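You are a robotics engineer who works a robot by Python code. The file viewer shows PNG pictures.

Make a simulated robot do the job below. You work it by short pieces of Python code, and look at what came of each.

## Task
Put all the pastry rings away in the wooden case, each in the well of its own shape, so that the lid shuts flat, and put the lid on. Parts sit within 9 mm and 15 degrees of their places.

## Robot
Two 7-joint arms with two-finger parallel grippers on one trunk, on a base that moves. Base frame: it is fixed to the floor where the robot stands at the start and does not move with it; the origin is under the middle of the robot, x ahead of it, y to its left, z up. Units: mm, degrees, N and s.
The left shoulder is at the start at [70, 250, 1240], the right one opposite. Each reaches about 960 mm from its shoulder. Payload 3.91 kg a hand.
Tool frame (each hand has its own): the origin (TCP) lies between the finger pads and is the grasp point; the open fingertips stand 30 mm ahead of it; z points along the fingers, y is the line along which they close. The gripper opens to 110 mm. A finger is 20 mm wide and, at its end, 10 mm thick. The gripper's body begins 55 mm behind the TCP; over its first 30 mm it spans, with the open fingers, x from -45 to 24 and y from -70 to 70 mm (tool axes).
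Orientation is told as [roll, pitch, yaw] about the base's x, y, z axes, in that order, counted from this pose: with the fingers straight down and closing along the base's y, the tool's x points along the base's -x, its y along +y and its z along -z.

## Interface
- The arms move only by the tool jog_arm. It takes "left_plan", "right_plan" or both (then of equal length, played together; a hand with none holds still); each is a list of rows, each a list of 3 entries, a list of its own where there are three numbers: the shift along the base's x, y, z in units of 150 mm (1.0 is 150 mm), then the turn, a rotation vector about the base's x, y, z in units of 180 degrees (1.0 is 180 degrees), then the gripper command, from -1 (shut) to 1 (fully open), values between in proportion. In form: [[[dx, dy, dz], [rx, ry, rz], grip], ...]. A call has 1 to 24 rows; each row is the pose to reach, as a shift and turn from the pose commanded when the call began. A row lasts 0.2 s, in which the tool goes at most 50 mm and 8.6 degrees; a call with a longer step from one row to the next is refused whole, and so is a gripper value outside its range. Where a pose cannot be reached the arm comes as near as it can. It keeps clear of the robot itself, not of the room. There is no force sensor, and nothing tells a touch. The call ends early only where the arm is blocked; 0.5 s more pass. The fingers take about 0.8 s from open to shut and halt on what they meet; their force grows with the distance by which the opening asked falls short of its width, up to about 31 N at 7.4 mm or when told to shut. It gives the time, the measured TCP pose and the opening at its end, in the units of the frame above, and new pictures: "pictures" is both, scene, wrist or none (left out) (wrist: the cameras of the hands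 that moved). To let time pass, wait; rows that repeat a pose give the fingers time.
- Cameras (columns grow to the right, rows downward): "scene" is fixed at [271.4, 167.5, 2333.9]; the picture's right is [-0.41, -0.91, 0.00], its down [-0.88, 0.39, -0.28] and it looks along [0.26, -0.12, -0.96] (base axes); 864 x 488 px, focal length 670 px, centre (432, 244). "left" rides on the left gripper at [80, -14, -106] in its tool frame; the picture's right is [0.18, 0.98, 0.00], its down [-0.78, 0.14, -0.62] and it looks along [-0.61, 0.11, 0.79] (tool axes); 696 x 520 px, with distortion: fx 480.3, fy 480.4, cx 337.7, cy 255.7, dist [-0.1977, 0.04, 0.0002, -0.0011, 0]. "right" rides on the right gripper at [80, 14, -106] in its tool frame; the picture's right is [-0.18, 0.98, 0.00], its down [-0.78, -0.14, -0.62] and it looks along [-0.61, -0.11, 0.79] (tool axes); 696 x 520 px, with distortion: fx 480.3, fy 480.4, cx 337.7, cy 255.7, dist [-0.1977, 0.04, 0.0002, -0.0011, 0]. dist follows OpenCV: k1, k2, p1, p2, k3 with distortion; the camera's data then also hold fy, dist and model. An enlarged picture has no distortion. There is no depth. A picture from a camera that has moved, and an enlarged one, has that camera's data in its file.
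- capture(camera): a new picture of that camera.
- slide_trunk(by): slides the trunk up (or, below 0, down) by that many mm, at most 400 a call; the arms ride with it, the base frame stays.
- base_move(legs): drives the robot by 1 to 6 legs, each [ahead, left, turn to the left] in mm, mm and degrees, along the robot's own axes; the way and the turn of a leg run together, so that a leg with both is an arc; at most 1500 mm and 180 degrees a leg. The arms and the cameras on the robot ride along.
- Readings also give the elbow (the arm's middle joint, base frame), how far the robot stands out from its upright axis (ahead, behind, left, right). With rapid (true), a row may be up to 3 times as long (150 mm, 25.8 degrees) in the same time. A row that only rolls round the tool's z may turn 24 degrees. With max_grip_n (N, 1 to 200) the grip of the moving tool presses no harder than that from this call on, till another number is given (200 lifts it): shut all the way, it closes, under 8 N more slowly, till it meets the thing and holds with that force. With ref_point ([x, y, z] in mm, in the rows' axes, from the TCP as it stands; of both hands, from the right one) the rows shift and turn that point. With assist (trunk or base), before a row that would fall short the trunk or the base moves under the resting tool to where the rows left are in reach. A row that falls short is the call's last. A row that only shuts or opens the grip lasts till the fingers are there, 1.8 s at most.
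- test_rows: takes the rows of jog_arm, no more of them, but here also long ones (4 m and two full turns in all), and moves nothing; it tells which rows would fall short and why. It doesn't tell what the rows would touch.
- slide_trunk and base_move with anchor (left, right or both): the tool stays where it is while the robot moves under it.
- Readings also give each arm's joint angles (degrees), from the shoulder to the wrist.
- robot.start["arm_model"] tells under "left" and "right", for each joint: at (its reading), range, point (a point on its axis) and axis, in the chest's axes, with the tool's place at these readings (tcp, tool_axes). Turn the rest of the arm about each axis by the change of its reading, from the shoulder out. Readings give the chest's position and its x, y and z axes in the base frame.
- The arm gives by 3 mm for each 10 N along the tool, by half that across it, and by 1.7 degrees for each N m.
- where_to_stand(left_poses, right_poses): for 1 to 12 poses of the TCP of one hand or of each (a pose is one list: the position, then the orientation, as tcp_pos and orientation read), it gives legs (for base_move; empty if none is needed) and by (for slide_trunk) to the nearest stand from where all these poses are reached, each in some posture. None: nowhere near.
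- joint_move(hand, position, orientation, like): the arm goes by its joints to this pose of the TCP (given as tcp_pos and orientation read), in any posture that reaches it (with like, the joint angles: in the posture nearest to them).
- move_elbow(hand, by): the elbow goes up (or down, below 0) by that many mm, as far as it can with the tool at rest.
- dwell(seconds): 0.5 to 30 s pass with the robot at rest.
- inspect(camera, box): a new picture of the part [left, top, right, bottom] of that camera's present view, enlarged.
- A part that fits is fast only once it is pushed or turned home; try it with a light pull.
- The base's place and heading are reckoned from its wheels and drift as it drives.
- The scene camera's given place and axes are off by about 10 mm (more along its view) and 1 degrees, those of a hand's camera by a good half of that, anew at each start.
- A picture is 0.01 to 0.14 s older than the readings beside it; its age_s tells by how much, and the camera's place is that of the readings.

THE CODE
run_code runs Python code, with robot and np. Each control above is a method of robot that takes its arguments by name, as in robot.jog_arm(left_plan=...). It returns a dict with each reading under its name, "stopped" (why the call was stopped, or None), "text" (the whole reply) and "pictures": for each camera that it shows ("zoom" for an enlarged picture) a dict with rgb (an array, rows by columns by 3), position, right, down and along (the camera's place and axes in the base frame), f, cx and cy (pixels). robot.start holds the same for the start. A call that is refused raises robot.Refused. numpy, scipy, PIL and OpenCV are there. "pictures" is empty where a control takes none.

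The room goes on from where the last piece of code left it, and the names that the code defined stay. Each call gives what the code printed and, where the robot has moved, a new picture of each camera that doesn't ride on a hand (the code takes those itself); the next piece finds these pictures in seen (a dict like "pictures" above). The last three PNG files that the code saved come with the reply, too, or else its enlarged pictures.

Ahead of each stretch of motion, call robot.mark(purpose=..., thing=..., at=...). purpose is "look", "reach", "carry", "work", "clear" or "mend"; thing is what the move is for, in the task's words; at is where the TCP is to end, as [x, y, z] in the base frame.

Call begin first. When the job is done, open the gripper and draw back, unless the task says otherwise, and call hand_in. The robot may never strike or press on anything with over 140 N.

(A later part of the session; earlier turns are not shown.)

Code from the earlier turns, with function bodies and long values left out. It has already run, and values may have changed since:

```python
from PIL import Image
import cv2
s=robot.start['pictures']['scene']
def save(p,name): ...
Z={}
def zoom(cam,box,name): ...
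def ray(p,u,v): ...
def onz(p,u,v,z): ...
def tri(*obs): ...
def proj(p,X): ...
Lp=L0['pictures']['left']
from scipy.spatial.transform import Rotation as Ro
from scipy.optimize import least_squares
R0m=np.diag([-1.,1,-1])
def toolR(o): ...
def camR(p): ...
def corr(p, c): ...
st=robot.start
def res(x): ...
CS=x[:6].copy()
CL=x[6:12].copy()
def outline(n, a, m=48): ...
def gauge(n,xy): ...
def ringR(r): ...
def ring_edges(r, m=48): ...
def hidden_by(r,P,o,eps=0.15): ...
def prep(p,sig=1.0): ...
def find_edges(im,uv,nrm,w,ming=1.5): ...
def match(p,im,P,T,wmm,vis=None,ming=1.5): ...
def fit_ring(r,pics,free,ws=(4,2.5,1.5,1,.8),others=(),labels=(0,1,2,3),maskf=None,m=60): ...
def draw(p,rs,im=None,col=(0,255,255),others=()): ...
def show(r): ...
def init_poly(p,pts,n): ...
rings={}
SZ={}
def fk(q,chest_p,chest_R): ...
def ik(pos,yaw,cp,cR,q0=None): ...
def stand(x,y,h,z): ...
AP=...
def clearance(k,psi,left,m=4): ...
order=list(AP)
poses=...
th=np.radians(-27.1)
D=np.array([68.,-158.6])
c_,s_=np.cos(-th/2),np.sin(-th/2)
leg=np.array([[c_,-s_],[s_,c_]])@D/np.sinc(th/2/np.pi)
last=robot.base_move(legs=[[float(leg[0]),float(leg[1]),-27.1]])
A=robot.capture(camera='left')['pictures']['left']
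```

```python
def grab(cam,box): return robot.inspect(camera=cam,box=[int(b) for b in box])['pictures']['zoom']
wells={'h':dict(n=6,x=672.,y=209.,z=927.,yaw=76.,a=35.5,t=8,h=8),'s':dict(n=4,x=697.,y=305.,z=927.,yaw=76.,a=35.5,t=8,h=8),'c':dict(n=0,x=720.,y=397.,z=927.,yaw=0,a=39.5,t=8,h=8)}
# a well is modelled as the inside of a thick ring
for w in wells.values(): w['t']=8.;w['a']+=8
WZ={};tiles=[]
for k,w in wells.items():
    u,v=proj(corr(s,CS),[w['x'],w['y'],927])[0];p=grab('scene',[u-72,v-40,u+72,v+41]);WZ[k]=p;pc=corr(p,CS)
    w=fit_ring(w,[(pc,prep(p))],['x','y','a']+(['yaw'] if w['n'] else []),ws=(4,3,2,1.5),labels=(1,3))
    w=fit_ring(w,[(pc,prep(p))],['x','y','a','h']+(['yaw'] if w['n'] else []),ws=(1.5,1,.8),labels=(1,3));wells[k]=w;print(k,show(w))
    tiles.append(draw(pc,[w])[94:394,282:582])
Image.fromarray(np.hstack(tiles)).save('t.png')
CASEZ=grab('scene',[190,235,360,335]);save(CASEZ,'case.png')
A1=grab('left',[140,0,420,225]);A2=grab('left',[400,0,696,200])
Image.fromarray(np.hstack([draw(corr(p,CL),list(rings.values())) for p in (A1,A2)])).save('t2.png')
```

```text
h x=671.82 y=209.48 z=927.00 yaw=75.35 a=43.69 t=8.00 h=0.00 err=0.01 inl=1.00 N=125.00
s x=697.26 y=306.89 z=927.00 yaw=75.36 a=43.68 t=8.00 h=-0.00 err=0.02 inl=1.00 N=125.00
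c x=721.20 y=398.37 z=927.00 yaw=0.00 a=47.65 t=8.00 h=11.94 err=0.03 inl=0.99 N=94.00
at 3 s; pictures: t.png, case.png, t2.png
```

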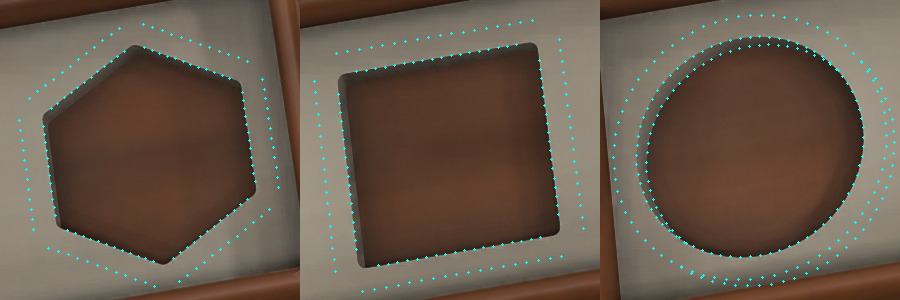

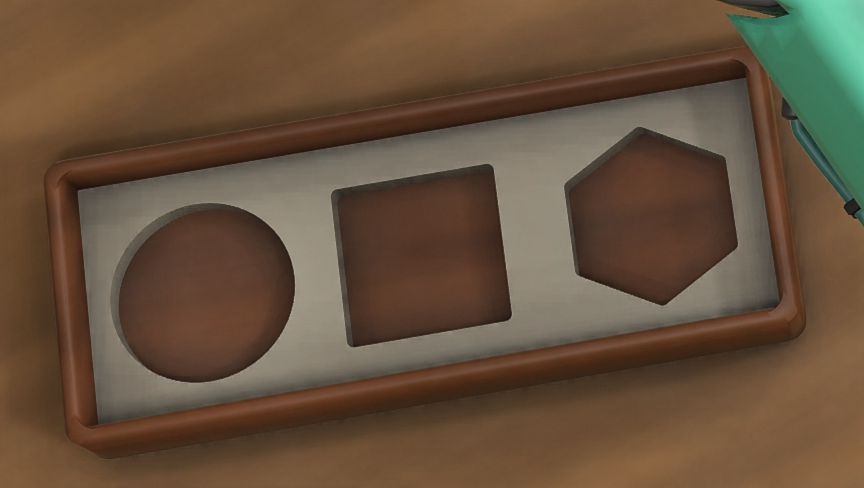

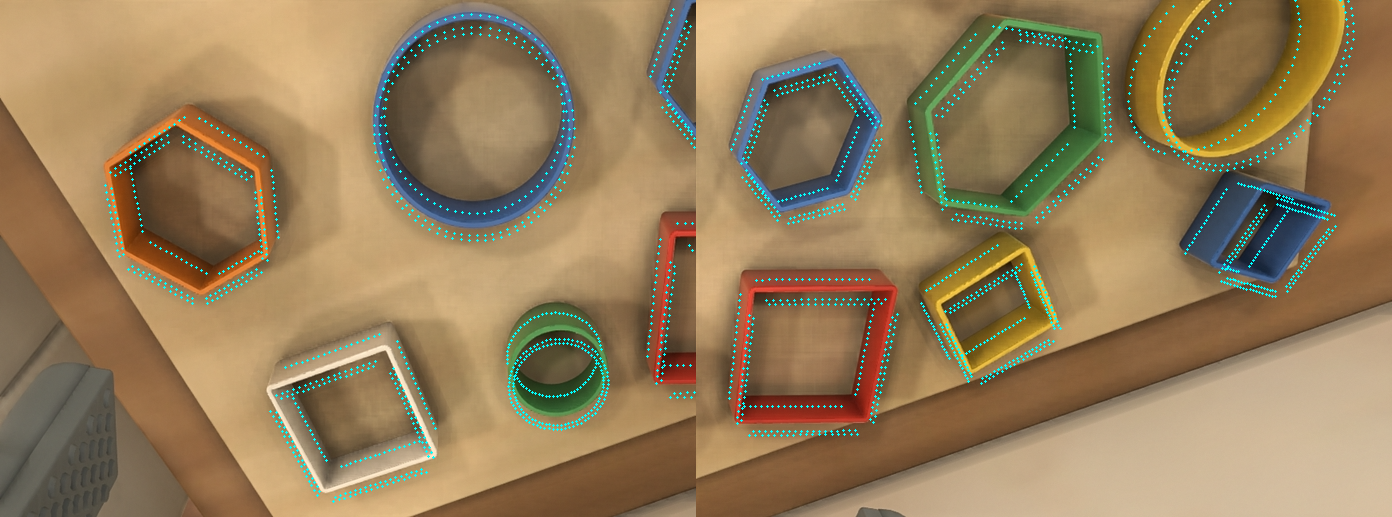

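```python
def grads(p,sig=1.2):
    key='_g%.1f'%sig
    if key not in p:
        im=prep(p,sig);gy,gx=np.gradient(im,axis=(0,1));p[key]=((gx*gx).sum(-1),(gx*gy).sum(-1),(gy*gy).sum(-1))
    return p[key]
def coarse(r,pc,p,R=8,step=.5,yaws=(0,),labels=(0,1,2,3),others=(),maskf=None,sig=1.2):
    Gxx,Gxy,Gyy=grads(p,sig);H,W=Gxx.shape;best=(-1,)
    g=np.arange(-R,R+.01,step);D=np.array([(a,b,0) for a in g for b in g])
    for dy in yaws:
        q=dict(r);q['yaw']=r['yaw']+dy;P,T,Lb=ring_edges(q,48);vis=~hidden_by(q,P,pc['position'])&np.isin(Lb,labels)
        for o in others: vis&=~hidden_by(o,P,pc['position'],-.5)
        if maskf: vis&=maskf(pc,P)
        P,T=P[vis],T[vis]
        if len(P)==0: return dict(r)
        uv=proj(pc,P);t=proj(pc,P+.1*T)-uv;t/=np.linalg.norm(t,axis=1)[:,None];nx,ny=t[:,1],-t[:,0]
        U=proj(pc,(P[None]+D[:,None]).reshape(-1,3)).reshape(len(D),len(P),2)
        ins=(U[...,0]>0)&(U[...,0]<W)&(U[...,1]>0)&(U[...,1]<H)
        i=np.clip(U[...,1].astype(int),0,H-1);j=np.clip(U[...,0].astype(int),0,W-1)
        sc=(np.minimum(np.sqrt(np.abs(Gxx[i,j]*nx*nx+2*Gxy[i,j]*nx*ny+Gyy[i,j]*ny*ny)),12)*ins).sum(1)
        b=sc.argmax()
        if sc[b]>best[0]: best=(sc[b],D[b],dy)
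    q=dict(r);q['x']+=best[1][0];q['y']+=best[1][1];q['yaw']+=best[2];return q
def inview(pc,r,mg=10):
    P=ring_edges(r,24)[0];uv=proj(pc,P);H,W=pc['rgb'].shape[:2]
    return (((P-pc['position'])@pc['along']>30)&(uv[:,0]>mg)&(uv[:,0]<W-mg)&(uv[:,1]>mg)&(uv[:,1]<H-mg)).mean()
OBS=[]  # (view, pic, obj, idx, uv, nr, sc)
def objs(k): return rings[k] if k in rings else wells[k]
def observe(view,p,keys,R=8,maskf=None,others=None,quiet=False,store=True):
    pc=corr(p,CS if view=='scene' else CL);out={}
    for k in keys:
        r=objs(k);lab=(1,) if k in wells else (0,1,2,3)
        oth=[] if others is None else [o for o in others if o is not r]
        q=coarse(r,pc,p,R=R,labels=lab,maskf=maskf,others=oth) if R else r
        q=fit_ring(q,[(pc,prep(p))],['x','y']+(['yaw'] if r['n'] else []),ws=(1,.8),labels=lab,maskf=maskf,others=oth)
        q=fit_ring(q,[(pc,prep(p))],['x','y','a']+(['yaw'] if r['n'] else []),ws=(.8,.7),labels=lab,maskf=maskf,others=oth)
        _,uv,nr,ok,sc=q['_M'][0]
        if store: OBS.append((view,{a:b for a,b in p.items() if a[0]!='_' and a!='rgb'},k,np.where(ok)[0],uv[ok],nr[ok],sc[ok]))
        out[k]=q
        if not quiet: print(view,k,'d=(%.2f %.2f %.2f)'%(q['x']-r['x'],q['y']-r['y'],q['yaw']-r['yaw']),show(q))
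    return out
for w in wells.values(): w['h']=10.
for k in rings: observe('scene',SZ[k],[k],R=2,quiet=True)
for k in wells: observe('scene',WZ[k],[k],R=2,quiet=True)
o1=observe('A',A1,['h_orange','c_blue','sq_white','c_green']);o2=observe('A',A2,['h_blue','h_green','c_yellow','sq_red','sq_yellow','sq_blue'])
o3=observe('L0',Z['f'],['h','s','c'],R=5);o4=observe('L0',Z['o'],['c_purple','sq_purple','h_green','sq_yellow'],R=5)
Image.fromarray(np.vstack([np.hstack([draw(corr(p,CL),list(o.values())) for p,o in pp]) for pp in (((A1,o1),(A2,o2)),((Z['f'],o3),(Z['o'],o4)))])).save('t2.png')
```

```text
A h_orange d=(-4.39 2.17 0.23) x=775.94 y=-343.60 z=944.00 yaw=11.96 a=29.86 t=2.05 h=28.00 err=0.07 inl=0.92 N=170.00
A c_blue d=(-4.80 0.97 0.00) x=778.16 y=-226.47 z=944.00 yaw=0.00 a=37.71 t=2.05 h=28.00 err=0.08 inl=0.95 N=171.00
A sq_white d=(-5.69 2.22 0.19) x=882.90 y=-314.83 z=944.00 yaw=3.68 a=29.87 t=2.05 h=28.00 err=0.14 inl=0.93 N=164.00
A c_green d=(-6.27 1.25 0.00) x=885.12 y=-219.87 z=944.00 yaw=0.00 a=21.76 t=2.05 h=28.00 err=0.09 inl=0.92 N=167.00
A h_blue d=(-5.12 -0.36 0.22) x=785.13 y=-128.55 z=944.00 yaw=-1.93 a=25.69 t=2.05 h=28.00 err=0.13 inl=0.88 N=180.00
A h_green d=(-5.73 -1.87 0.42) x=803.66 y=-46.85 z=944.00 yaw=-23.37 a=33.52 t=2.05 h=28.00 err=0.08 inl=0.95 N=167.00
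A c_yellow d=(-6.04 -3.80 0.00) x=807.35 y=40.24 z=944.00 yaw=0.00 a=33.42 t=2.05 h=28.00 err=0.08 inl=0.92 N=120.00
A sq_red d=(-6.50 -0.08 0.29) x=879.75 y=-139.05 z=944.00 yaw=-15.92 a=33.70 t=2.05 h=28.00 err=0.13 inl=0.84 N=167.00
A sq_yellow d=(-7.05 -1.32 0.16) x=882.23 y=-54.57 z=944.00 yaw=20.20 a=21.57 t=2.05 h=28.00 err=0.10 inl=0.95 N=164.00
A sq_blue d=(-7.58 -4.01 0.45) x=880.48 y=59.96 z=944.00 yaw=-29.72 a=17.65 t=2.05 h=28.00 err=0.13 inl=0.90 N=155.00
L0 h d=(0.32 -0.62 0.01) x=672.14 y=208.86 z=927.00 yaw=75.35 a=43.35 t=8.00 h=10.00 err=0.05 inl=1.00 N=64.00
L0 s d=(-0.01 -1.42 0.07) x=697.25 y=305.47 z=927.00 yaw=75.43 a=43.29 t=8.00 h=10.00 err=0.05 inl=1.00 N=64.00
L0 c d=(-0.42 -2.39 0.00) x=720.78 y=395.98 z=927.00 yaw=0.00 a=47.11 t=8.00 h=10.00 err=0.09 inl=1.00 N=63.00
L0 c_purple d=(0.55 -0.25 0.00) x=660.85 y=27.23 z=944.00 yaw=0.00 a=13.89 t=2.05 h=28.00 err=0.05 inl=0.98 N=138.00
L0 sq_purple d=(0.46 -0.45 -0.14) x=723.54 y=17.97 z=944.00 yaw=7.16 a=26.05 t=2.05 h=28.00 err=0.09 inl=0.92 N=158.00
L0 h_green d=(0.62 -1.03 -0.33) x=810.01 y=-46.02 z=944.00 yaw=-24.12 a=34.27 t=2.05 h=28.00 err=0.19 inl=0.76 N=126.00
L0 sq_yellow d=(1.13 -1.59 0.13) x=890.41 y=-54.84 z=944.00 yaw=20.18 a=22.13 t=2.05 h=28.00 err=0.17 inl=0.74 N=162.00
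at 3 s; pictures: t2.png
```

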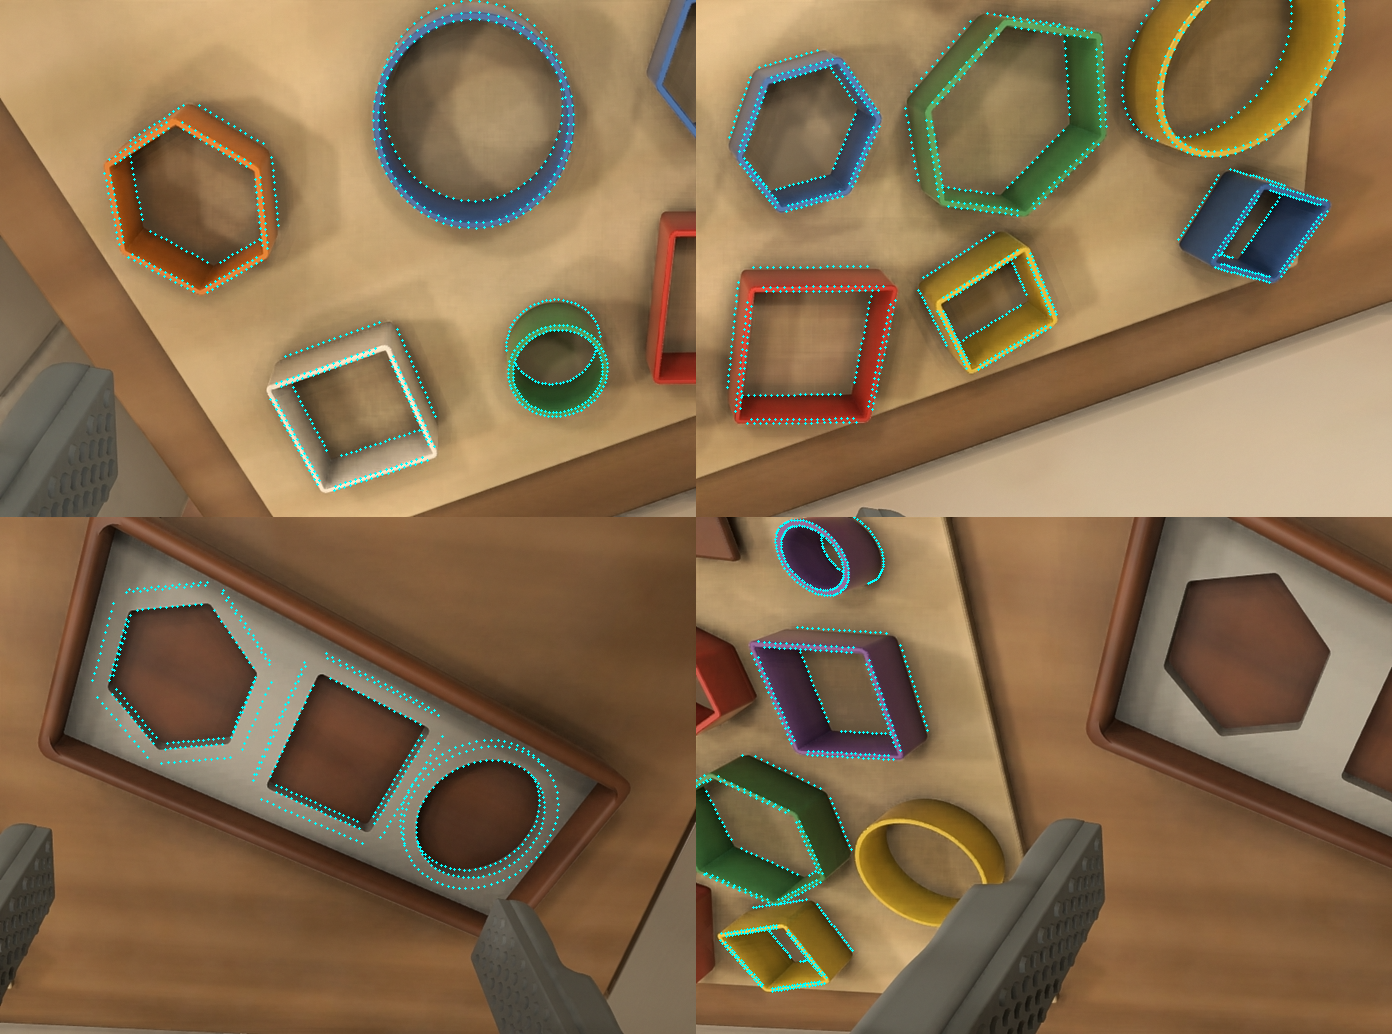

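```python
import time
G=dict(ZT=944.,ZI=927.,h=28.,t=2.05,da=0.,ds=1.,wa=1.6)
VP={}
def viewcorr(p,c):
    q=dict(p);Rw=Ro.from_rotvec(np.radians(c[3:6])).as_matrix();q['position']=p['position']+c[:3]
    for k in ('right','down','along'): q[k]=Rw@p[k]
    return q
WA={'h':34,'s':34,'c':38}
def setobj(k,g,xyy):
    r=dict(objs(k));r['x'],r['y'],r['yaw']=xyy
    if k in wells: r['z']=g['ZI'];r['a']=WA[k]*g['ds']+g['da']+g['wa']+8
    else: r['z']=g['ZT'];r['a']=AP[k]*g['ds']+g['da'];r['t']=g['t'];r['h']=g['h']
    return r
def BA(verbose=True,sub=1,nfev=15):
    global CS,CL
    keys=sorted({o[2] for o in OBS});views=sorted({o[0] for o in OBS}-{'scene'});gk=list(G)
    x0=np.r_[CS,CL,[G[k] for k in gk],np.ravel([[objs(k)['x'],objs(k)['y'],objs(k)['yaw']] for k in keys]),np.ravel([VP.get(v,np.zeros(6)) for v in views])]
    i1=12+len(gk);i2=i1+3*len(keys)
    sv=np.ravel([[5,5,1,.1,.1,.6] if v=='L0' else [.3,.3,.3,.06,.06,.06] for v in views])
    def rs(x):
        g=dict(zip(gk,x[12:i1]));E={k:ring_edges(setobj(k,g,x[i1+3*i:i1+3*i+3]),60)[0] for i,k in enumerate(keys)};out=[]
        for v,p,k,idx,uv,nr,sc in OBS:
            pc=corr(p,x[:6]) if v=='scene' else viewcorr(corr(p,x[6:12]),x[i2+6*views.index(v):][:6])
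            d=((proj(pc,E[k][idx])-uv)*nr).sum(1)/sc/.2
            out.append(np.sign(d)*np.sqrt(np.log1p(d*d))*.35)
        out+=[x[:3]/10,x[3:6]/1.2,x[6:9]/4,x[9:12]/.6,x[i2:]/sv,[(g['ds']-1)/.03],(x[i1:i2]-x0[i1:i2])/100]
        return np.concatenate(out)
    from scipy.sparse import lil_matrix
    n=len(rs(x0));S=lil_matrix((n,len(x0)),dtype=int);j=0
    for v,p,k,idx,*_ in OBS:
        sl=slice(j,j+len(idx));j+=len(idx);S[sl,12:i1]=1;i=keys.index(k);S[sl,i1+3*i:i1+3*i+3]=1
        if v=='scene': S[sl,:6]=1
        else: S[sl,6:12]=1;i=views.index(v);S[sl,i2+6*i:i2+6*i+6]=1
    for c in list(range(12))+list(range(i2,len(x0)))+[12+gk.index('ds')]+list(range(i1,i2)): S[j,c]=1;j+=1
    from scipy.optimize._numdiff import approx_derivative,group_columns
    grp_=group_columns(S);jac=lambda x:approx_derivative(rs,x,method='2-point',abs_step=1e-4,sparsity=(S,grp_)).toarray()
    so=least_squares(rs,x0,jac=jac,x_scale='jac',max_nfev=nfev);x=so.x
    sd=np.sqrt(np.diag(np.linalg.inv(so.jac.T@so.jac)))
    CS=x[:6].copy();CL=x[6:12].copy();G.update(zip(gk,map(float,x[12:i1])))
    for i,k in enumerate(keys): objs(k).update(setobj(k,G,map(float,x[i1+3*i:i1+3*i+3])))
    for i,v in enumerate(views): VP[v]=x[i2+6*i:i2+6*i+6].copy()
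    if verbose:
        print('cost',so.cost,n,so.nfev);print('CS',CS);print('CL',CL,sd[6:12]);print({k:(round(G[k],3),round(float(e),2)) for k,e in zip(gk,sd[12:i1])})
        for v in views: print(v,VP[v])
t0=time.time();BA(nfev=60);print(time.time()-t0)
for k in list(rings)+list(wells): print(k,show(objs(k)))
```

```text
cost 155.3459920142024 5530 60
CS [-3.05 -4.14 10.53  0.11  1.6   1.08]
CL [-2.04  5.02 -0.52  0.08  0.45  0.79] [3.61 3.57 3.88 0.08 0.23 0.3 ]
{'ZT': (939.846, 5.23), 'ZI': (922.26, 5.32), 'h': (28.375, 0.21), 't': (2.16, 0.03), 'da': (-0.207, 0.06), 'ds': (1.013, 0.01), 'wa': (1.476, 0.06)}
A [ 0.   -0.03  0.18 -0.01 -0.   -0.01]
L0 [ 0.65  3.29 -1.82  0.04  0.04  0.13]
41.31611466407776
sq_blue x=887.36 y=63.52 z=939.85 yaw=-30.65 a=18.02 t=2.16 h=28.38 err=0.11 inl=0.90 N=180.00
sq_yellow x=887.20 y=-53.79 z=939.85 yaw=19.42 a=22.07 t=2.16 h=28.38 err=0.08 inl=0.91 N=171.00
sq_red x=883.29 y=-139.56 z=939.85 yaw=-16.71 a=34.23 t=2.16 h=28.38 err=0.10 inl=0.87 N=179.00
sq_white x=883.62 y=-317.80 z=939.85 yaw=2.87 a=30.18 t=2.16 h=28.38 err=0.08 inl=0.95 N=166.00
sq_purple x=721.74 y=19.66 z=939.85 yaw=6.68 a=26.13 t=2.16 h=28.38 err=0.08 inl=0.91 N=184.00
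sq_green x=540.02 y=-320.36 z=939.85 yaw=3.19 a=13.97 t=2.16 h=28.38 err=0.05 inl=0.91 N=170.00
c_yellow x=812.39 y=44.32 z=939.85 yaw=2.39 a=34.23 t=2.16 h=28.38 err=0.09 inl=0.87 N=177.00
c_green x=887.43 y=-221.80 z=939.85 yaw=-0.60 a=22.07 t=2.16 h=28.38 err=0.08 inl=0.92 N=171.00
c_blue x=778.89 y=-227.06 z=939.85 yaw=-2.91 a=38.28 t=2.16 h=28.38 err=0.06 inl=0.90 N=176.00
c_purple x=659.02 y=29.36 z=939.85 yaw=3.33 a=13.97 t=2.16 h=28.38 err=0.07 inl=0.88 N=179.00
c_red x=594.48 y=28.92 z=939.85 yaw=3.10 a=30.18 t=2.16 h=28.38 err=0.11 inl=0.90 N=183.00
c_white x=627.00 y=-371.18 z=939.85 yaw=-1.67 a=26.13 t=2.16 h=28.38 err=0.08 inl=0.92 N=180.00
c_orange x=549.66 y=-381.27 z=939.85 yaw=4.02 a=18.02 t=2.16 h=28.38 err=0.05 inl=0.92 N=173.00
h_green x=807.38 y=-44.74 z=939.85 yaw=-24.31 a=34.23 t=2.16 h=28.38 err=0.09 inl=0.88 N=182.00
h_blue x=787.32 y=-127.81 z=939.85 yaw=-2.75 a=26.13 t=2.16 h=28.38 err=0.06 inl=0.94 N=167.00
h_red x=726.77 y=-56.03 z=939.85 yaw=-22.61 a=22.07 t=2.16 h=28.38 err=0.09 inl=0.87 N=181.00
h_orange x=774.98 y=-345.42 z=939.85 yaw=11.18 a=30.18 t=2.16 h=28.38 err=0.08 inl=0.83 N=182.00
h_yellow x=522.79 y=16.77 z=939.85 yaw=17.88 a=18.02 t=2.16 h=28.38 err=0.09 inl=0.73 N=128.00
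h x=672.66 y=211.53 z=922.26 yaw=74.72 a=43.70 t=8.00 h=10.00 err=0.01 inl=1.00 N=125.00
s x=699.20 y=308.85 z=922.26 yaw=74.75 a=43.70 t=8.00 h=10.00 err=0.02 inl=1.00 N=125.00
c x=724.15 y=400.33 z=922.26 yaw=-3.91 a=47.76 t=8.00 h=10.00 err=0.03 inl=0.99 N=94.00
at 3 s; pictures: none, as the robot has not moved
```

```python
def pose(): return np.array(last['left_tcp_pos']),toolR(last['left_orientation'])
def gcmd(o): return float(np.clip(o/55-1,-1,1))
GO=110.
def path(wps,v=44,w=7.6,rnd=25,e0=True,e1=True,start=None):
    # wps: list of (pos,yaw,opening[,speed]); returns list of (pos,yaw,opening), one per row
    p0=start or (np.array(last['left_tcp_pos']),last['left_orientation'][2],GO)
    K=[np.r_[p0[0],p0[1],p0[2]]]+[np.r_[np.array(a[0],float),a[1],a[2]] for a in wps]
    V=[a[3] if len(a)>3 else v for a in wps]
    pts=[K[0]];sp=[V[0]]
    for i in range(1,len(K)):
        if i<len(K)-1:
            d0=np.linalg.norm((K[i]-K[i-1])[:3])+1e-6;d1=np.linalg.norm((K[i+1]-K[i])[:3])+1e-6
            a=K[i]+(K[i-1]-K[i])*min(.45,rnd/d0);b=K[i]+(K[i+1]-K[i])*min(.45,rnd/d1)
        else: a=K[i]
        q=pts[-1]
        for t in np.linspace(0,1,31)[1:]: pts.append(q+(a-q)*t);sp.append(V[i-1])
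        if i<len(K)-1:
            for t in np.linspace(0,1,16)[1:]: pts.append((1-t)**2*a+2*t*(1-t)*K[i]+t*t*b);sp.append(V[i-1]*(1-t)+V[i]*t)
    pts=np.array(pts);d=np.diff(pts,axis=0)
    T=np.r_[0,np.cumsum(np.maximum(np.maximum(np.linalg.norm(d[:,:3],axis=1)/np.array(sp[1:]),np.abs(d[:,3])/w),1e-6))]
    n=1
    while True:
        wt=np.ones(n)
        if n>2:
            if e0: wt[0]=.5
            if e1: wt[-1]=.4
        if wt.sum()>=T[-1]-1e-3: break
        n+=1
    ts=np.cumsum(wt)/wt.sum()*T[-1]
    out=np.array([np.interp(ts,T,pts[:,j]) for j in range(5)]).T
    return [(o[:3],o[3],o[4]) for o in out]
def rows_of(seq):
    p,R=pose();rows=[]
    for q,yaw,o in seq:
        Rt=toolR([0,0,yaw]) if np.ndim(yaw)==0 else yaw
        rows.append([list(map(float,(q-p)/150)),list(map(float,Ro.from_matrix(Rt@R.T).as_rotvec()/np.pi)),gcmd(o)])
    return rows
def play(seq,**kw):
    global last,GO
    while seq:
        n=len(seq) if len(seq)<=24 else (len(seq)+1)//2
        part,seq=seq[:n],seq[n:]
        last=robot.jog_arm(left_plan=rows_of(part),**kw);GO=part[-1][2]
        err=np.array(last['left_tcp_pos'])-part[-1][0]
        print('t=%.1f rows=%d tcp'%(last['time_s'],n),last['left_tcp_pos'],last['left_orientation'],'open',last['left_opening'],'err',err,'J',last['left_joint angles'])
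        if last['stopped'] or np.linalg.norm(err)>6: print(last['text']);raise RuntimeError('stopped')
def fmask(pc,P):
    p,R=pose();o=last['left_opening']/2;Q=(P-p)@R;O=(pc['position']-p)@R;D=O-Q;vis=np.ones(len(P),bool)
    bx=[((-32,-200,-120),(27,200,-54))]
    for sg in (1,-1):
        for (x,y1,z0,z1) in ((11.5,12,3,31.5),(13,22,-60,6)):
            ys=sorted((sg*(o+.3),sg*(o+y1)));bx.append(((-x,ys[0]-(sg>0)*1.,z0),(x,ys[1]+(sg<0)*1.,z1)))
    for lo,hi in bx:
        t0=(np.array(lo)-Q)/D;t1=(np.array(hi)-Q)/D
        vis&=~(np.maximum(np.minimum(t0,t1).max(1),0)<np.minimum(np.maximum(t0,t1).min(1),1))
    return vis
r=rings['sq_green'];tg=[r['x'],r['y'],1010]
robot.mark(purpose='reach',thing='small green square ring',at=[r['x'],r['y'],957])
seq=path([([r['x']+15,r['y']+6,1065],r['yaw'],44),(tg,r['yaw'],42)],rnd=60)
print(robot.test_rows(left_plan=rows_of(seq))['text'])
play(seq)
B=robot.capture(camera='left')['pictures']['left']
im=draw(corr(B,CL),list(rings.values()));Image.fromarray(im).save('B.png')
```

```text
every row is in reach
t=6.5 rows=9 tcp [538.8, -317.6, 1010.6] [0.3, -0.1, 3.1] open 42.1 err [-1.22  2.76  0.6 ] J [80.8, 30.0, -93.1, 112.2, -100.5, 86.0, -67.1]
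at 7 s; pictures: scene, B.png
```

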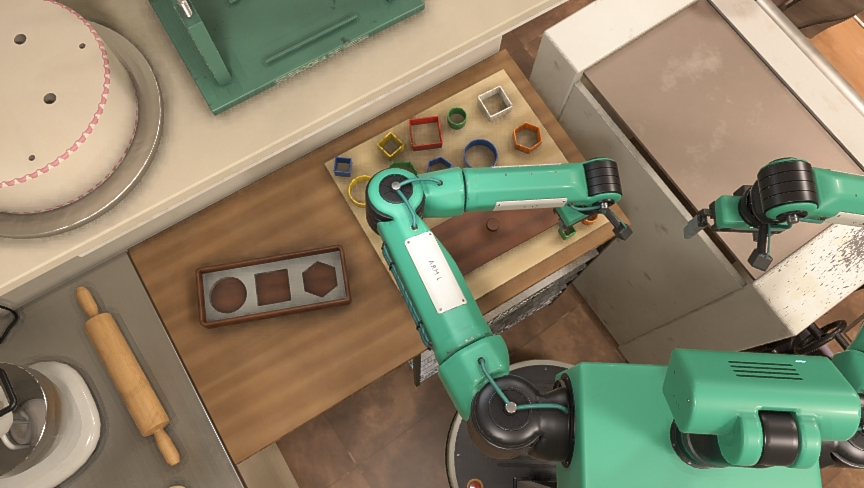

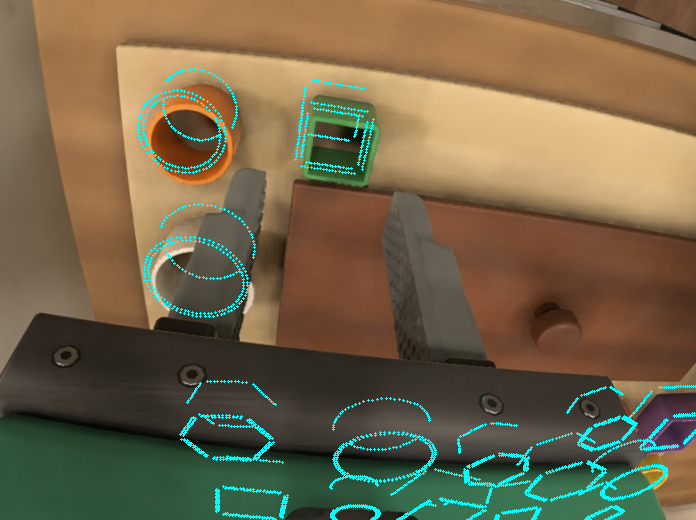

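```python
B1=grab('left',[130,60,410,270]);B2=grab('left',[110,190,330,355])
print(B['position'],B1['position'],B1['age_s'])
o1=observe('B',B1,['sq_green','c_orange'],R=9,maskf=fmask);o2=observe('B',B2,['c_white'],R=9,maskf=fmask)
Image.fromarray(np.hstack([draw(corr(B1,CL),list(o1.values())),draw(corr(B2,CL),list(o2.values()))])).save('t2.png')
t0=time.time();BA(nfev=30);print(time.time()-t0)
for k in ['sq_green','c_orange','s']: print(k,show(objs(k)))
```

```text
[ 457.7 -339.  1115.5] [ 457.7 -339.  1115.5] 0.03
B sq_green d=(5.06 4.12 0.37) x=545.07 y=-316.24 z=939.85 yaw=3.55 a=14.10 t=2.16 h=28.38 err=0.08 inl=0.91 N=175.00
B c_orange d=(5.17 3.53 0.00) x=554.82 y=-377.74 z=939.85 yaw=4.02 a=18.18 t=2.16 h=28.38 err=0.12 inl=0.96 N=161.00
B c_white d=(8.96 2.69 0.00) x=635.96 y=-368.48 z=939.85 yaw=-1.67 a=26.13 t=2.16 h=28.38 err=0.00 inl=1.00 N=3.00
cost 166.61337846443888 5865 30
CS [-7.72 -2.45 18.71  0.1   1.68  1.21]
CL [ 2.42  1.91 -3.16  0.1   0.35  0.9 ] [1.76 2.87 3.17 0.07 0.16 0.2 ]
{'ZT': (943.357, 3.87), 'ZI': (925.822, 3.95), 'h': (28.13, 0.11), 't': (2.14, 0.02), 'da': (-0.206, 0.05), 'ds': (1.004, 0.0), 'wa': (1.461, 0.06)}
A [ 0.07 -0.01  0.13 -0.01 -0.02 -0.  ]
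B [-0.09 -0.02  0.03 -0.01  0.02 -0.01]
L0 [ 5.    1.63 -1.58  0.03  0.02  0.13]
17.342224836349487
sq_green x=538.38 y=-313.58 z=943.36 yaw=3.23 a=13.85 t=2.14 h=28.13 err=0.05 inl=0.91 N=170.00
c_orange x=547.80 y=-373.98 z=943.36 yaw=3.55 a=17.87 t=2.14 h=28.13 err=0.05 inl=0.92 N=173.00
s x=697.71 y=309.86 z=925.82 yaw=74.60 a=43.39 t=8.00 h=10.00 err=0.02 inl=1.00 N=125.00
at 7 s; pictures: t2.png
```

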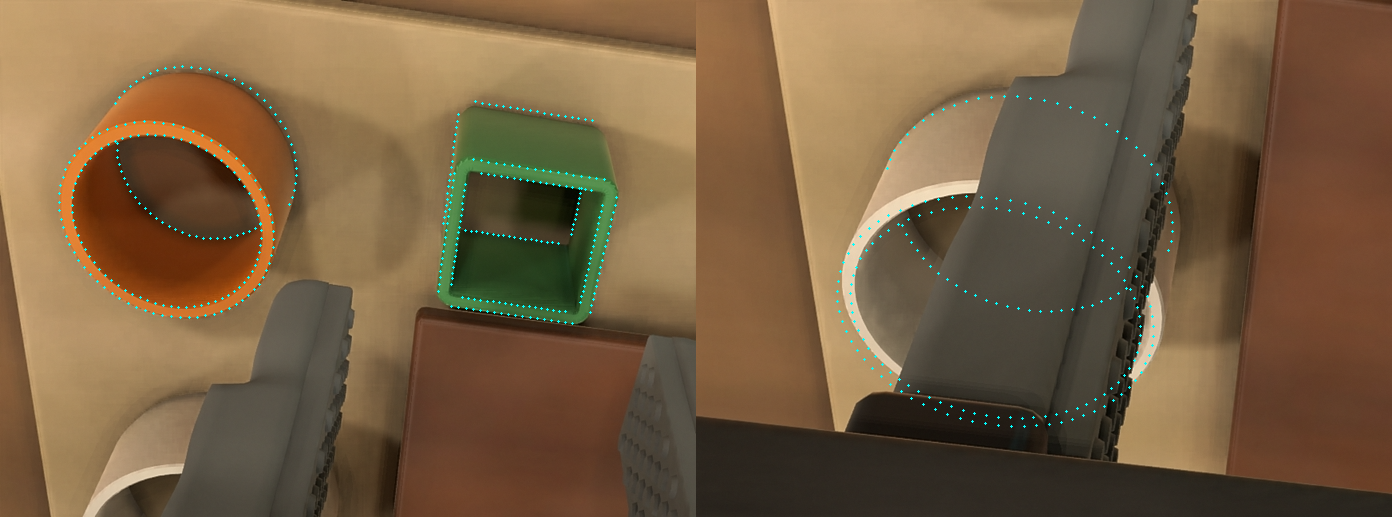

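```python
F1=grab('left',[205,155,305,255]);F2=grab('left',[360,175,460,275])
def cropup(p,box,k):
    return cv2.resize(np.asarray(p['rgb'],np.uint8)[box[1]:box[3],box[0]:box[2]],None,fx=k,fy=k,interpolation=cv2.INTER_CUBIC)
Image.fromarray(np.hstack([F1['rgb'],F2['rgb']]).astype(np.uint8)).save('t.png')
Image.fromarray(np.hstack([cropup(Z['o'],(330,290,440,410),5),cropup(Z['f'],(450,370,560,490),5)])).save('t2.png')
p,R=pose()
for F in (F1,F2): print(proj(corr(F,CL),[p+R@np.array([x,y,30]) for y in (-21.05,21.05) for x in (10,-10)]))
p0=np.array(st['left_tcp_pos']);Rs=toolR(st['left_orientation'])
print((proj(corr(Z['o'],CL),[p0+Rs@np.array([x,-55.05,30]) for x in (10,-10)])-[330,290])*5,(proj(corr(Z['f'],CL),[p0+Rs@np.array([x,55.05,30]) for x in (10,-10)])-[450,370])*5+[550,0])
```

```text
[[ 440.33   57.3 ]
 [ 414.73  320.86]
 [1089.44  153.3 ]
 [1018.44  402.57]]
[[-360.58  -48.17]
 [-386.31  216.74]
 [ 291.85   48.32]
 [ 220.49  298.86]]
[[353.1   -8.15]
 [379.45 402.17]] [[788.69 -37.01]
 [653.52 280.17]]
at 7 s; pictures: t.png, t2.png
```

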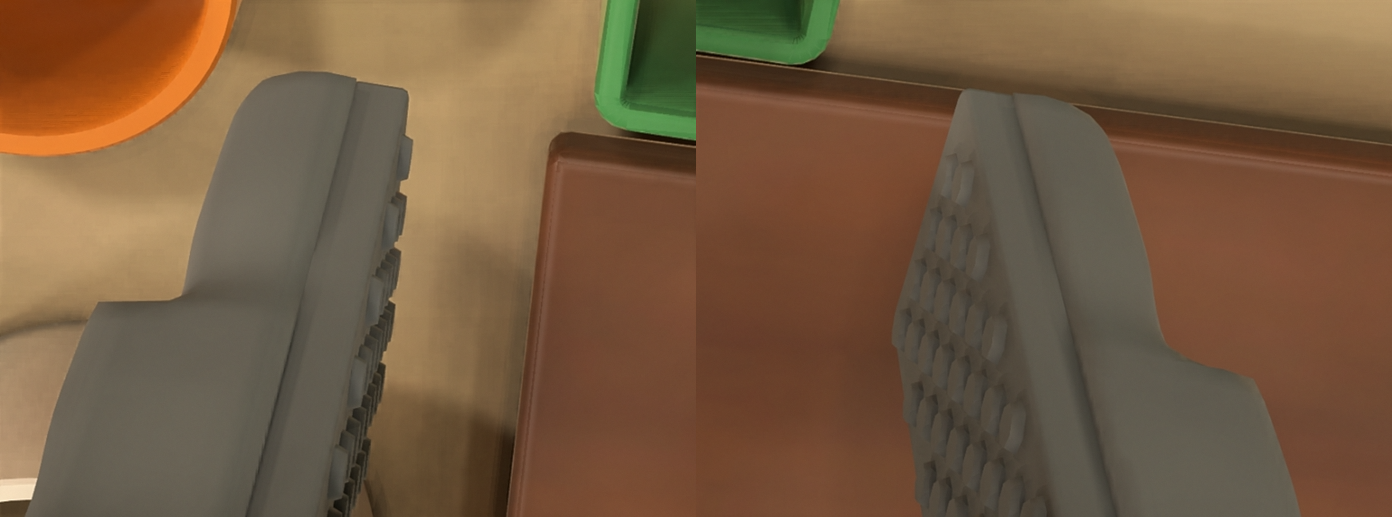

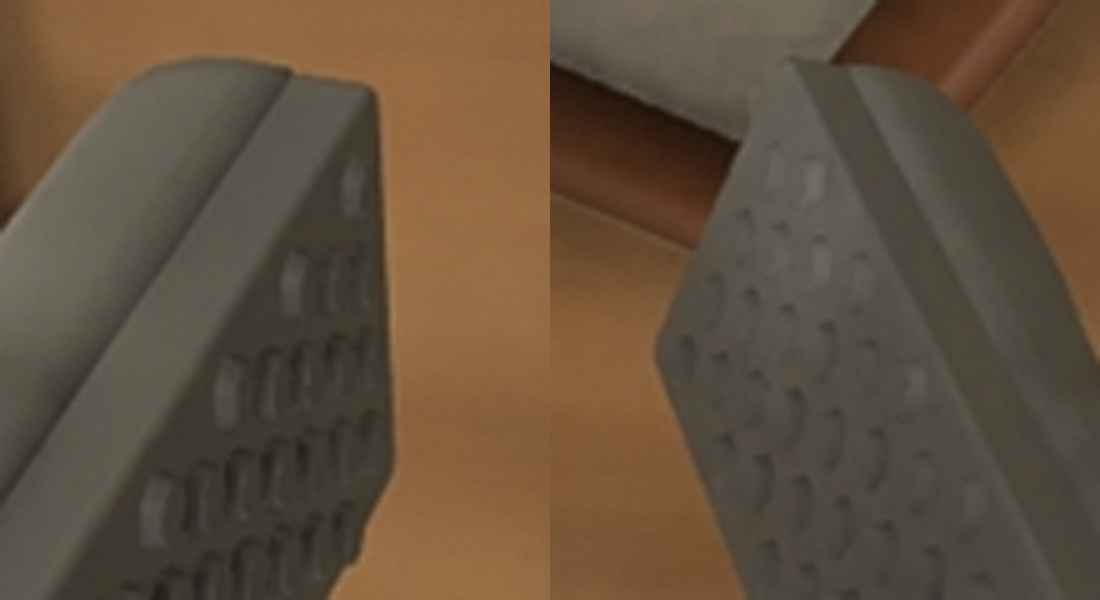

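```python
_ms=[(np.array(st['left_tcp_pos']),toolR(st['left_orientation']),Lp),(np.array([763.1,-223.5,1233.7]),toolR([-0.1,0.3,-27.0]),A),(*pose(),B)]
MR=Ro.from_matrix([R.T@camR(c) for p,R,c in _ms]).mean().as_matrix();MP=np.mean([R.T@(c['position']-p) for p,R,c in _ms],0)
print(MP,[R.T@(c['position']-p) for p,R,c in _ms]);print(np.round(MR,4).tolist())
def intool(p):
    q={k:p[k] for k in ('f','cx','cy')};q.update(position=MP,right=MR[:,0],down=MR[:,1],along=MR[:,2]);return q
FP=[(F1,408,89,1,-1,42.1,0),(F2,265,90,1,1,42.1,0),(Z['o'],404.8,307.4,1,-1,110.1,0),(Z['f'],498.4,381.6,1,1,110.1,0),
(F2,196,343,-1,1,42.1,0),(Z['o'],409.2,384.4,-1,-1,110.1,0),(Z['f'],471,441.4,-1,1,110.1,0),
(F1,357,79,1,-1,42.1,1),(F2,316,95,1,1,42.1,1),(Z['o'],388.6,304.4,1,-1,110.1,1),(Z['f'],509.6,383.4,1,1,110.1,1)]
G.update(fw=9.7,fe=.7,fe2=4.,fz=29.8,fw2=10.)
def finger_res(cl,g):
    out=[]
    for p,u,v,sx,sy,o,k in FP:
        out+=list((proj(corr(intool(p),cl),[sx*(g['fw2'] if k else g['fw']),sy*(o/2+(g['fe2'] if k else g['fe'])),g['fz']])[0]-[u,v])/(p['f']/150)/.25)
    return np.r_[out,(g['fw']-9.7)/.4,(g['fz']-29.8)/.4,(g['fw2']-10)/.4,(g['fe']-.7)/.7]
from scipy.sparse import lil_matrix
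from scipy.optimize._numdiff import approx_derivative,group_columns
def BA(verbose=True,it=6):
    global CS,CL
    keys=sorted({o[2] for o in OBS});views=sorted({o[0] for o in OBS}-{'scene'});gk=list(G)
    x0=np.r_[CS,CL,[G[k] for k in gk],np.ravel([[objs(k)['x'],objs(k)['y'],objs(k)['yaw']] for k in keys]),np.ravel([VP.get(v,np.zeros(6)) for v in views])]
    i1=12+len(gk);i2=i1+3*len(keys);ne=sum(len(o[3]) for o in OBS)
    sv=np.ravel([[5,5,1.5,.1,.1,.6] if v=='L0' else [.4,.4,.4,.08,.08,.08] for v in views])
    def rs(x):
        g=dict(zip(gk,x[12:i1]));E={k:ring_edges(setobj(k,g,x[i1+3*i:i1+3*i+3]),60)[0] for i,k in enumerate(keys)};out=[]
        for v,p,k,idx,uv,nr,sc in OBS:
            pc=corr(p,x[:6]) if v=='scene' else viewcorr(corr(p,x[6:12]),x[i2+6*views.index(v):][:6])
            out.append(((proj(pc,E[k][idx])-uv)*nr).sum(1)/sc/.2)
        out+=[x[:3]/10,x[3:6]/1.2,x[6:9]/4,x[9:12]/.6,x[i2:]/sv,[(g['ds']-1)/.03],(x[i1:i2]-x0[i1:i2])/100,finger_res(x[6:12],g)]
        return np.concatenate(out)
    n=len(rs(x0));S=lil_matrix((n,len(x0)),dtype=int);j=0
    for v,p,k,idx,*_ in OBS:
        sl=slice(j,j+len(idx));j+=len(idx);S[sl,12:i1]=1;i=keys.index(k);S[sl,i1+3*i:i1+3*i+3]=1
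        if v=='scene': S[sl,:6]=1
        else: S[sl,6:12]=1;i=views.index(v);S[sl,i2+6*i:i2+6*i+6]=1
    for c in list(range(12))+list(range(i2,len(x0)))+[12+gk.index('ds')]+list(range(i1,i2)): S[j,c]=1;j+=1
    S[j:,6:i1]=1
    grp_=group_columns(S);x=x0.copy()
    for it_ in range(it):
        r=rs(x);J=approx_derivative(rs,x,method='2-point',abs_step=1e-4,f0=r,sparsity=(S,grp_)).toarray()
        dx=np.zeros(len(x))
        for inner in range(6):
            rr=r+J@dx;w=np.ones(n);w[:ne]=.12/(1+(rr[:ne]/(4 if it_+inner==0 else 1))**2)
            H=J.T@(J*w[:,None]);dx=-np.linalg.solve(H,J.T@(w*r))
        x+=dx
        if np.abs(dx[:i1]).max()<.03: break
    r=rs(x);sd=np.sqrt(np.diag(np.linalg.inv(H)))
    CS=x[:6].copy();CL=x[6:12].copy();G.update(zip(gk,map(float,x[12:i1])))
    for i,k in enumerate(keys): objs(k).update(setobj(k,G,map(float,x[i1+3*i:i1+3*i+3])))
    for i,v in enumerate(views): VP[v]=x[i2+6*i:i2+6*i+6].copy()
    if verbose:
        print('med',np.median(np.abs(r[:ne]))*.2,'prior',(r[ne:]**2).sum(),it_);print('CS',CS);print('CL',CL,sd[6:12]);print({k:(round(G[k],3),round(float(e),2)) for k,e in zip(gk,sd[12:i1])})
        for v in views: print(v,VP[v])
        print('fingers',finger_res(CL,G))
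OBS[:]=[o for o in OBS if len(o[3])>20]
t0=time.time();BA();print(time.time()-t0)
for k in ['sq_green','c_orange','s']: print(k,show(objs(k)))
```

```text
[  81.17  -14.9  -105.61] [array([  81.37,  -14.11, -106.24]), array([  80.19,  -14.16, -105.46]), array([  81.96,  -16.43, -105.13])]
[[0.1784, -0.7745, -0.6069], [0.984, 0.1408, 0.1095], [0.0006, -0.6167, 0.7872]]
med 0.08609658061017778 prior 29.593540873672517 2
CS [ 1.63  0.32 12.62 -0.07  1.4   0.56]
CL [ 1.73 -1.08 -6.53  0.19  0.78  0.35] [0.26 0.35 0.78 0.08 0.09 0.08]
{'ZT': (943.473, 0.96), 'ZI': (925.588, 1.23), 'h': (28.274, 0.1), 't': (2.147, 0.02), 'da': (-0.173, 0.05), 'ds': (1.004, 0.0), 'wa': (1.538, 0.06), 'fw': (9.941, 0.12), 'fe': (0.671, 0.21), 'fe2': (3.939, 0.23), 'fz': (29.826, 0.4), 'fw2': (10.056, 0.18)}
A [-0.14  0.16  0.15  0.02 -0.02 -0.02]
B [ 0.14 -0.18 -0.05 -0.03 -0.   -0.02]
L0 [-1.    3.87 -1.09  0.06  0.02  0.09]
fingers [ 0.34  0.29  0.82 -0.41 -0.22  0.08 -0.67  0.23  0.22 -3.34 -0.69  1.8  -0.35  1.03  0.32  0.38  0.17 -0.16 -0.06  0.08  0.22 -0.05  0.6   0.06
  0.14 -0.04]
2.7535157203674316
sq_green x=534.25 y=-314.60 z=943.47 yaw=3.91 a=13.89 t=2.15 h=28.27 err=0.05 inl=0.91 N=170.00
c_orange x=544.41 y=-375.00 z=943.47 yaw=5.00 a=17.91 t=2.15 h=28.27 err=0.05 inl=0.92 N=173.00
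s x=686.76 y=312.36 z=925.59 yaw=75.27 a=43.51 t=8.00 h=10.00 err=0.02 inl=1.00 N=125.00
at 7 s; pictures: none, as the robot has not moved
```

```python
for p,R,c in _ms: print(np.degrees(Ro.from_matrix(R.T@camR(c)@MR.T).as_rotvec()), Ro.from_matrix(camR(c)@MR.T@R0m).as_euler('xyz',degrees=True))
MP=np.array([80.,-14,-106])
def toolfrom(p):
    R=camR(p)@MR.T;return p['position']-R@MP,R
BA()
print(toolfrom(B)[0],last['left_tcp_pos']);print(show(rings['sq_green']))
cp,cR=np.array(last['chest position']),np.array(last['chest axes']).T
print(fk(last['left_joint angles'],cp,cR)[0],cp,last['robot x, y, heading'])
```

```text
[ 0.08 -0.12 -0.08] [0.02 0.08 0.08]
[-0.15 -0.01  0.06] [  0.05   0.29 -27.06]
[0.08 0.14 0.02] [0.22 0.04 3.08]
med 0.08623828965245828 prior 29.170694298274363 1
CS [ 3.18  1.39 12.6  -0.07  1.38  0.5 ]
CL [ 0.95 -2.36 -6.93  0.19  0.81  0.32] [0.26 0.35 0.78 0.08 0.09 0.08]
{'ZT': (942.968, 0.96), 'ZI': (925.119, 1.23), 'h': (28.28, 0.1), 't': (2.146, 0.02), 'da': (-0.175, 0.05), 'ds': (1.005, 0.0), 'wa': (1.537, 0.06), 'fw': (9.931, 0.12), 'fe': (0.644, 0.21), 'fe2': (3.912, 0.23), 'fz': (29.82, 0.4), 'fw2': (10.043, 0.18)}
A [-0.07  0.04  0.15  0.01 -0.03 -0.01]
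B [ 0.08 -0.06 -0.06 -0.01  0.01 -0.01]
L0 [-1.68  4.17 -1.05  0.06  0.02  0.11]
fingers [ 0.42  0.25  0.8  -0.37 -0.24 -0.07 -0.66  0.35  0.16 -3.33 -0.77  1.66 -0.37  1.11  0.4   0.34  0.15 -0.1  -0.09 -0.07  0.23  0.09  0.58  0.05
  0.11 -0.08]
[ 536.74 -320.31 1009.5 ] [538.8, -317.6, 1010.6]
x=533.10 y=-315.36 z=942.97 yaw=3.97 a=13.89 t=2.15 h=28.28 err=0.05 inl=0.91 N=170.00
[ 534.57 -318.97 1014.44] [  72.5 -161.7 1291.8] [67.9, -159.9, -26.9]
at 7 s; pictures: none, as the robot has not moved
```

```python
BP,BR=toolfrom(B)   # believed pose of the tool
LOG=[]
def yawof(R): return float(Ro.from_matrix(R@R0m).as_euler('xyz',degrees=True)[2])
def pose(): return BP,BR
def play(seq,**kw):
    global last,GO,BP,BR
    while seq:
        n=min(len(seq),24);part,seq=seq[:n],seq[n:]
        last=robot.jog_arm(left_plan=rows_of(part),**kw);GO=part[-1][2]
        BP=np.array(part[-1][0],float);BR=toolR([0,0,part[-1][1]]) if np.ndim(part[-1][1])==0 else part[-1][1]
        err=np.array(last['left_tcp_pos'])-BP
        print('t=%.1f rows=%d tcp'%(last['time_s'],n),last['left_tcp_pos'],last['left_orientation'],'open',last['left_opening'],'err',err,'J',last['left_joint angles'])
        if last['stopped'] or np.linalg.norm(err)>8: print(last['text']);raise RuntimeError('stopped')
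def here(): return (BP.copy(),yawof(BR),GO)
def look(sync=True):
    global BP,BR
    p=robot.capture(camera='left')['pictures']['left'];tp,tR=toolfrom(p)
    print('cam-tool minus believed',tp-BP,np.degrees(Ro.from_matrix(tR@BR.T).as_rotvec()))
    LOG.append((BP.copy(),tp,np.array(last['left_tcp_pos'])))
    if sync: BP,BR=tp,tR
    return p
DEPTH=13.
def grasp_seq(r,psi,start):
    w=2*r['a'];g=np.array([r['x'],r['y'],r['z']+30-DEPTH])
    seq=path([(g+[0,0,20],psi,start[2]),(g+[0,0,1.5],psi,start[2])],v=24,start=start,rnd=10,e0=False)
    return seq+[(g,psi,start[2]),(g,psi,w-5)],g
ZC=1028.;ZH=1003.
def carry_seq(g,psi,o,tgt,psi2):
    t=np.array([tgt[0],tgt[1],ZH])
    return path([([g[0],g[1],ZC],psi,o,34),([t[0],t[1],ZC],psi2,o),(t,psi2,o,30)],start=(g,psi,o),rnd=38,v=46)
k='sq_green';r=rings[k];W=wells['s']
robot.mark(purpose='reach',thing='small green square ring',at=[r['x'],r['y'],960])
seq,g=grasp_seq(r,r['yaw'],here());play(seq)
robot.mark(purpose='carry',thing='small green square ring',at=[W['x'],W['y'],962])
seq=carry_seq(g,r['yaw'],GO,(W['x'],W['y']),W['yaw'])
print(len(seq),robot.test_rows(left_plan=rows_of(seq[:24]))['text'])
C0=look(False);save(C0,'C0.png')
```

```text
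t=8.2 rows=5 tcp [534.4, -313.6, 962.0] [0.1, -0.5, 3.9] open 27.2 err [1.3  1.76 2.03] J [76.8, 30.1, -96.0, 111.3, -105.9, 82.8, -66.3]
18 every row is in reach
cam-tool minus believed [0.11 0.55 0.65] [ 0.18 -0.26  0.03]
at 8 s; pictures: scene, C0.png
```

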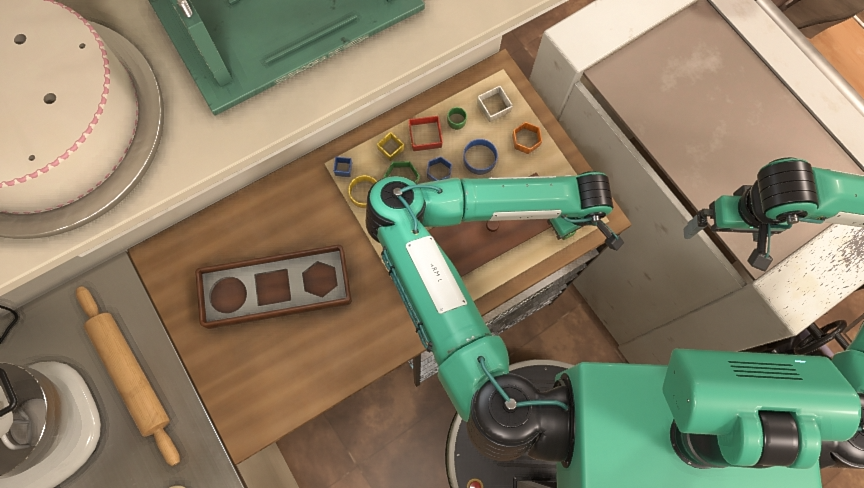

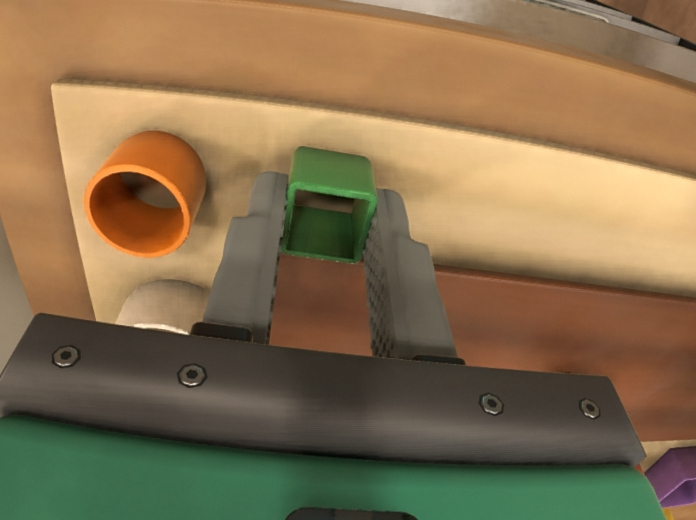

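```python
C1=grab('left',[70,100,400,300])
o1=observe('C',C1,['c_orange'],R=3,maskf=fmask)
def held_model(k,dx=0):
    r=dict(rings[k]);c=BP+BR@np.array([dx,0,30-DEPTH]);r.update(x=c[0],y=c[1],z=c[2],yaw=yawof(BR)+90);return r
def fit_held(k,p,R=4):
    pc=corr(p,CL);r=held_model(k)
    q=coarse(r,pc,p,R=R,step=.4,maskf=fmask)
    fr=['x','y','z']+(['yaw'] if r['n'] else [])
    q=fit_ring(q,[(pc,prep(p))],fr,ws=(1.2,.9,.7),maskf=fmask)
    q['tx']=q['ty']=0.
    q=fit_ring(q,[(pc,prep(p))],fr+['tx','ty'],ws=(.8,.7),maskf=fmask)
    tp,tR=toolfrom(p);print('held',show(q),'in tool',(np.array([q['x'],q['y'],q['z']])-tp)@tR,'dyaw %.2f'%(q['yaw']-yawof(tR)-90));return q
q=fit_held(k,C1);Image.fromarray(draw(corr(C1,CL),[q]+list(o1.values()))).save('t2.png')
play(seq)
D0=look();save(D0,'D0.png')
```

```text
C c_orange d=(-0.16 -0.10 0.00) x=543.15 y=-375.86 z=942.97 yaw=5.05 a=17.96 t=2.15 h=28.28 err=0.11 inl=0.96 N=169.00
held x=533.79 y=-314.35 z=941.74 yaw=94.00 a=13.89 t=2.15 h=28.28 tx=-0.43 ty=-0.51 err=0.07 inl=0.90 N=135.00 in tool [-0.53  0.36 18.89] dyaw 0.00
t=12.9 rows=18 tcp [687.1, 314.7, 1005.1] [0.1, -0.2, 75.3] open 27.2 err [2.17 2.85 2.1 ] J [79.6, 105.1, -96.6, 98.9, -90.1, 73.1, -84.1]
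cam-tool minus believed [3.03 2.25 1.71] [ 0.09  0.15 -0.09]
at 13 s; pictures: scene, t2.png, D0.png
```

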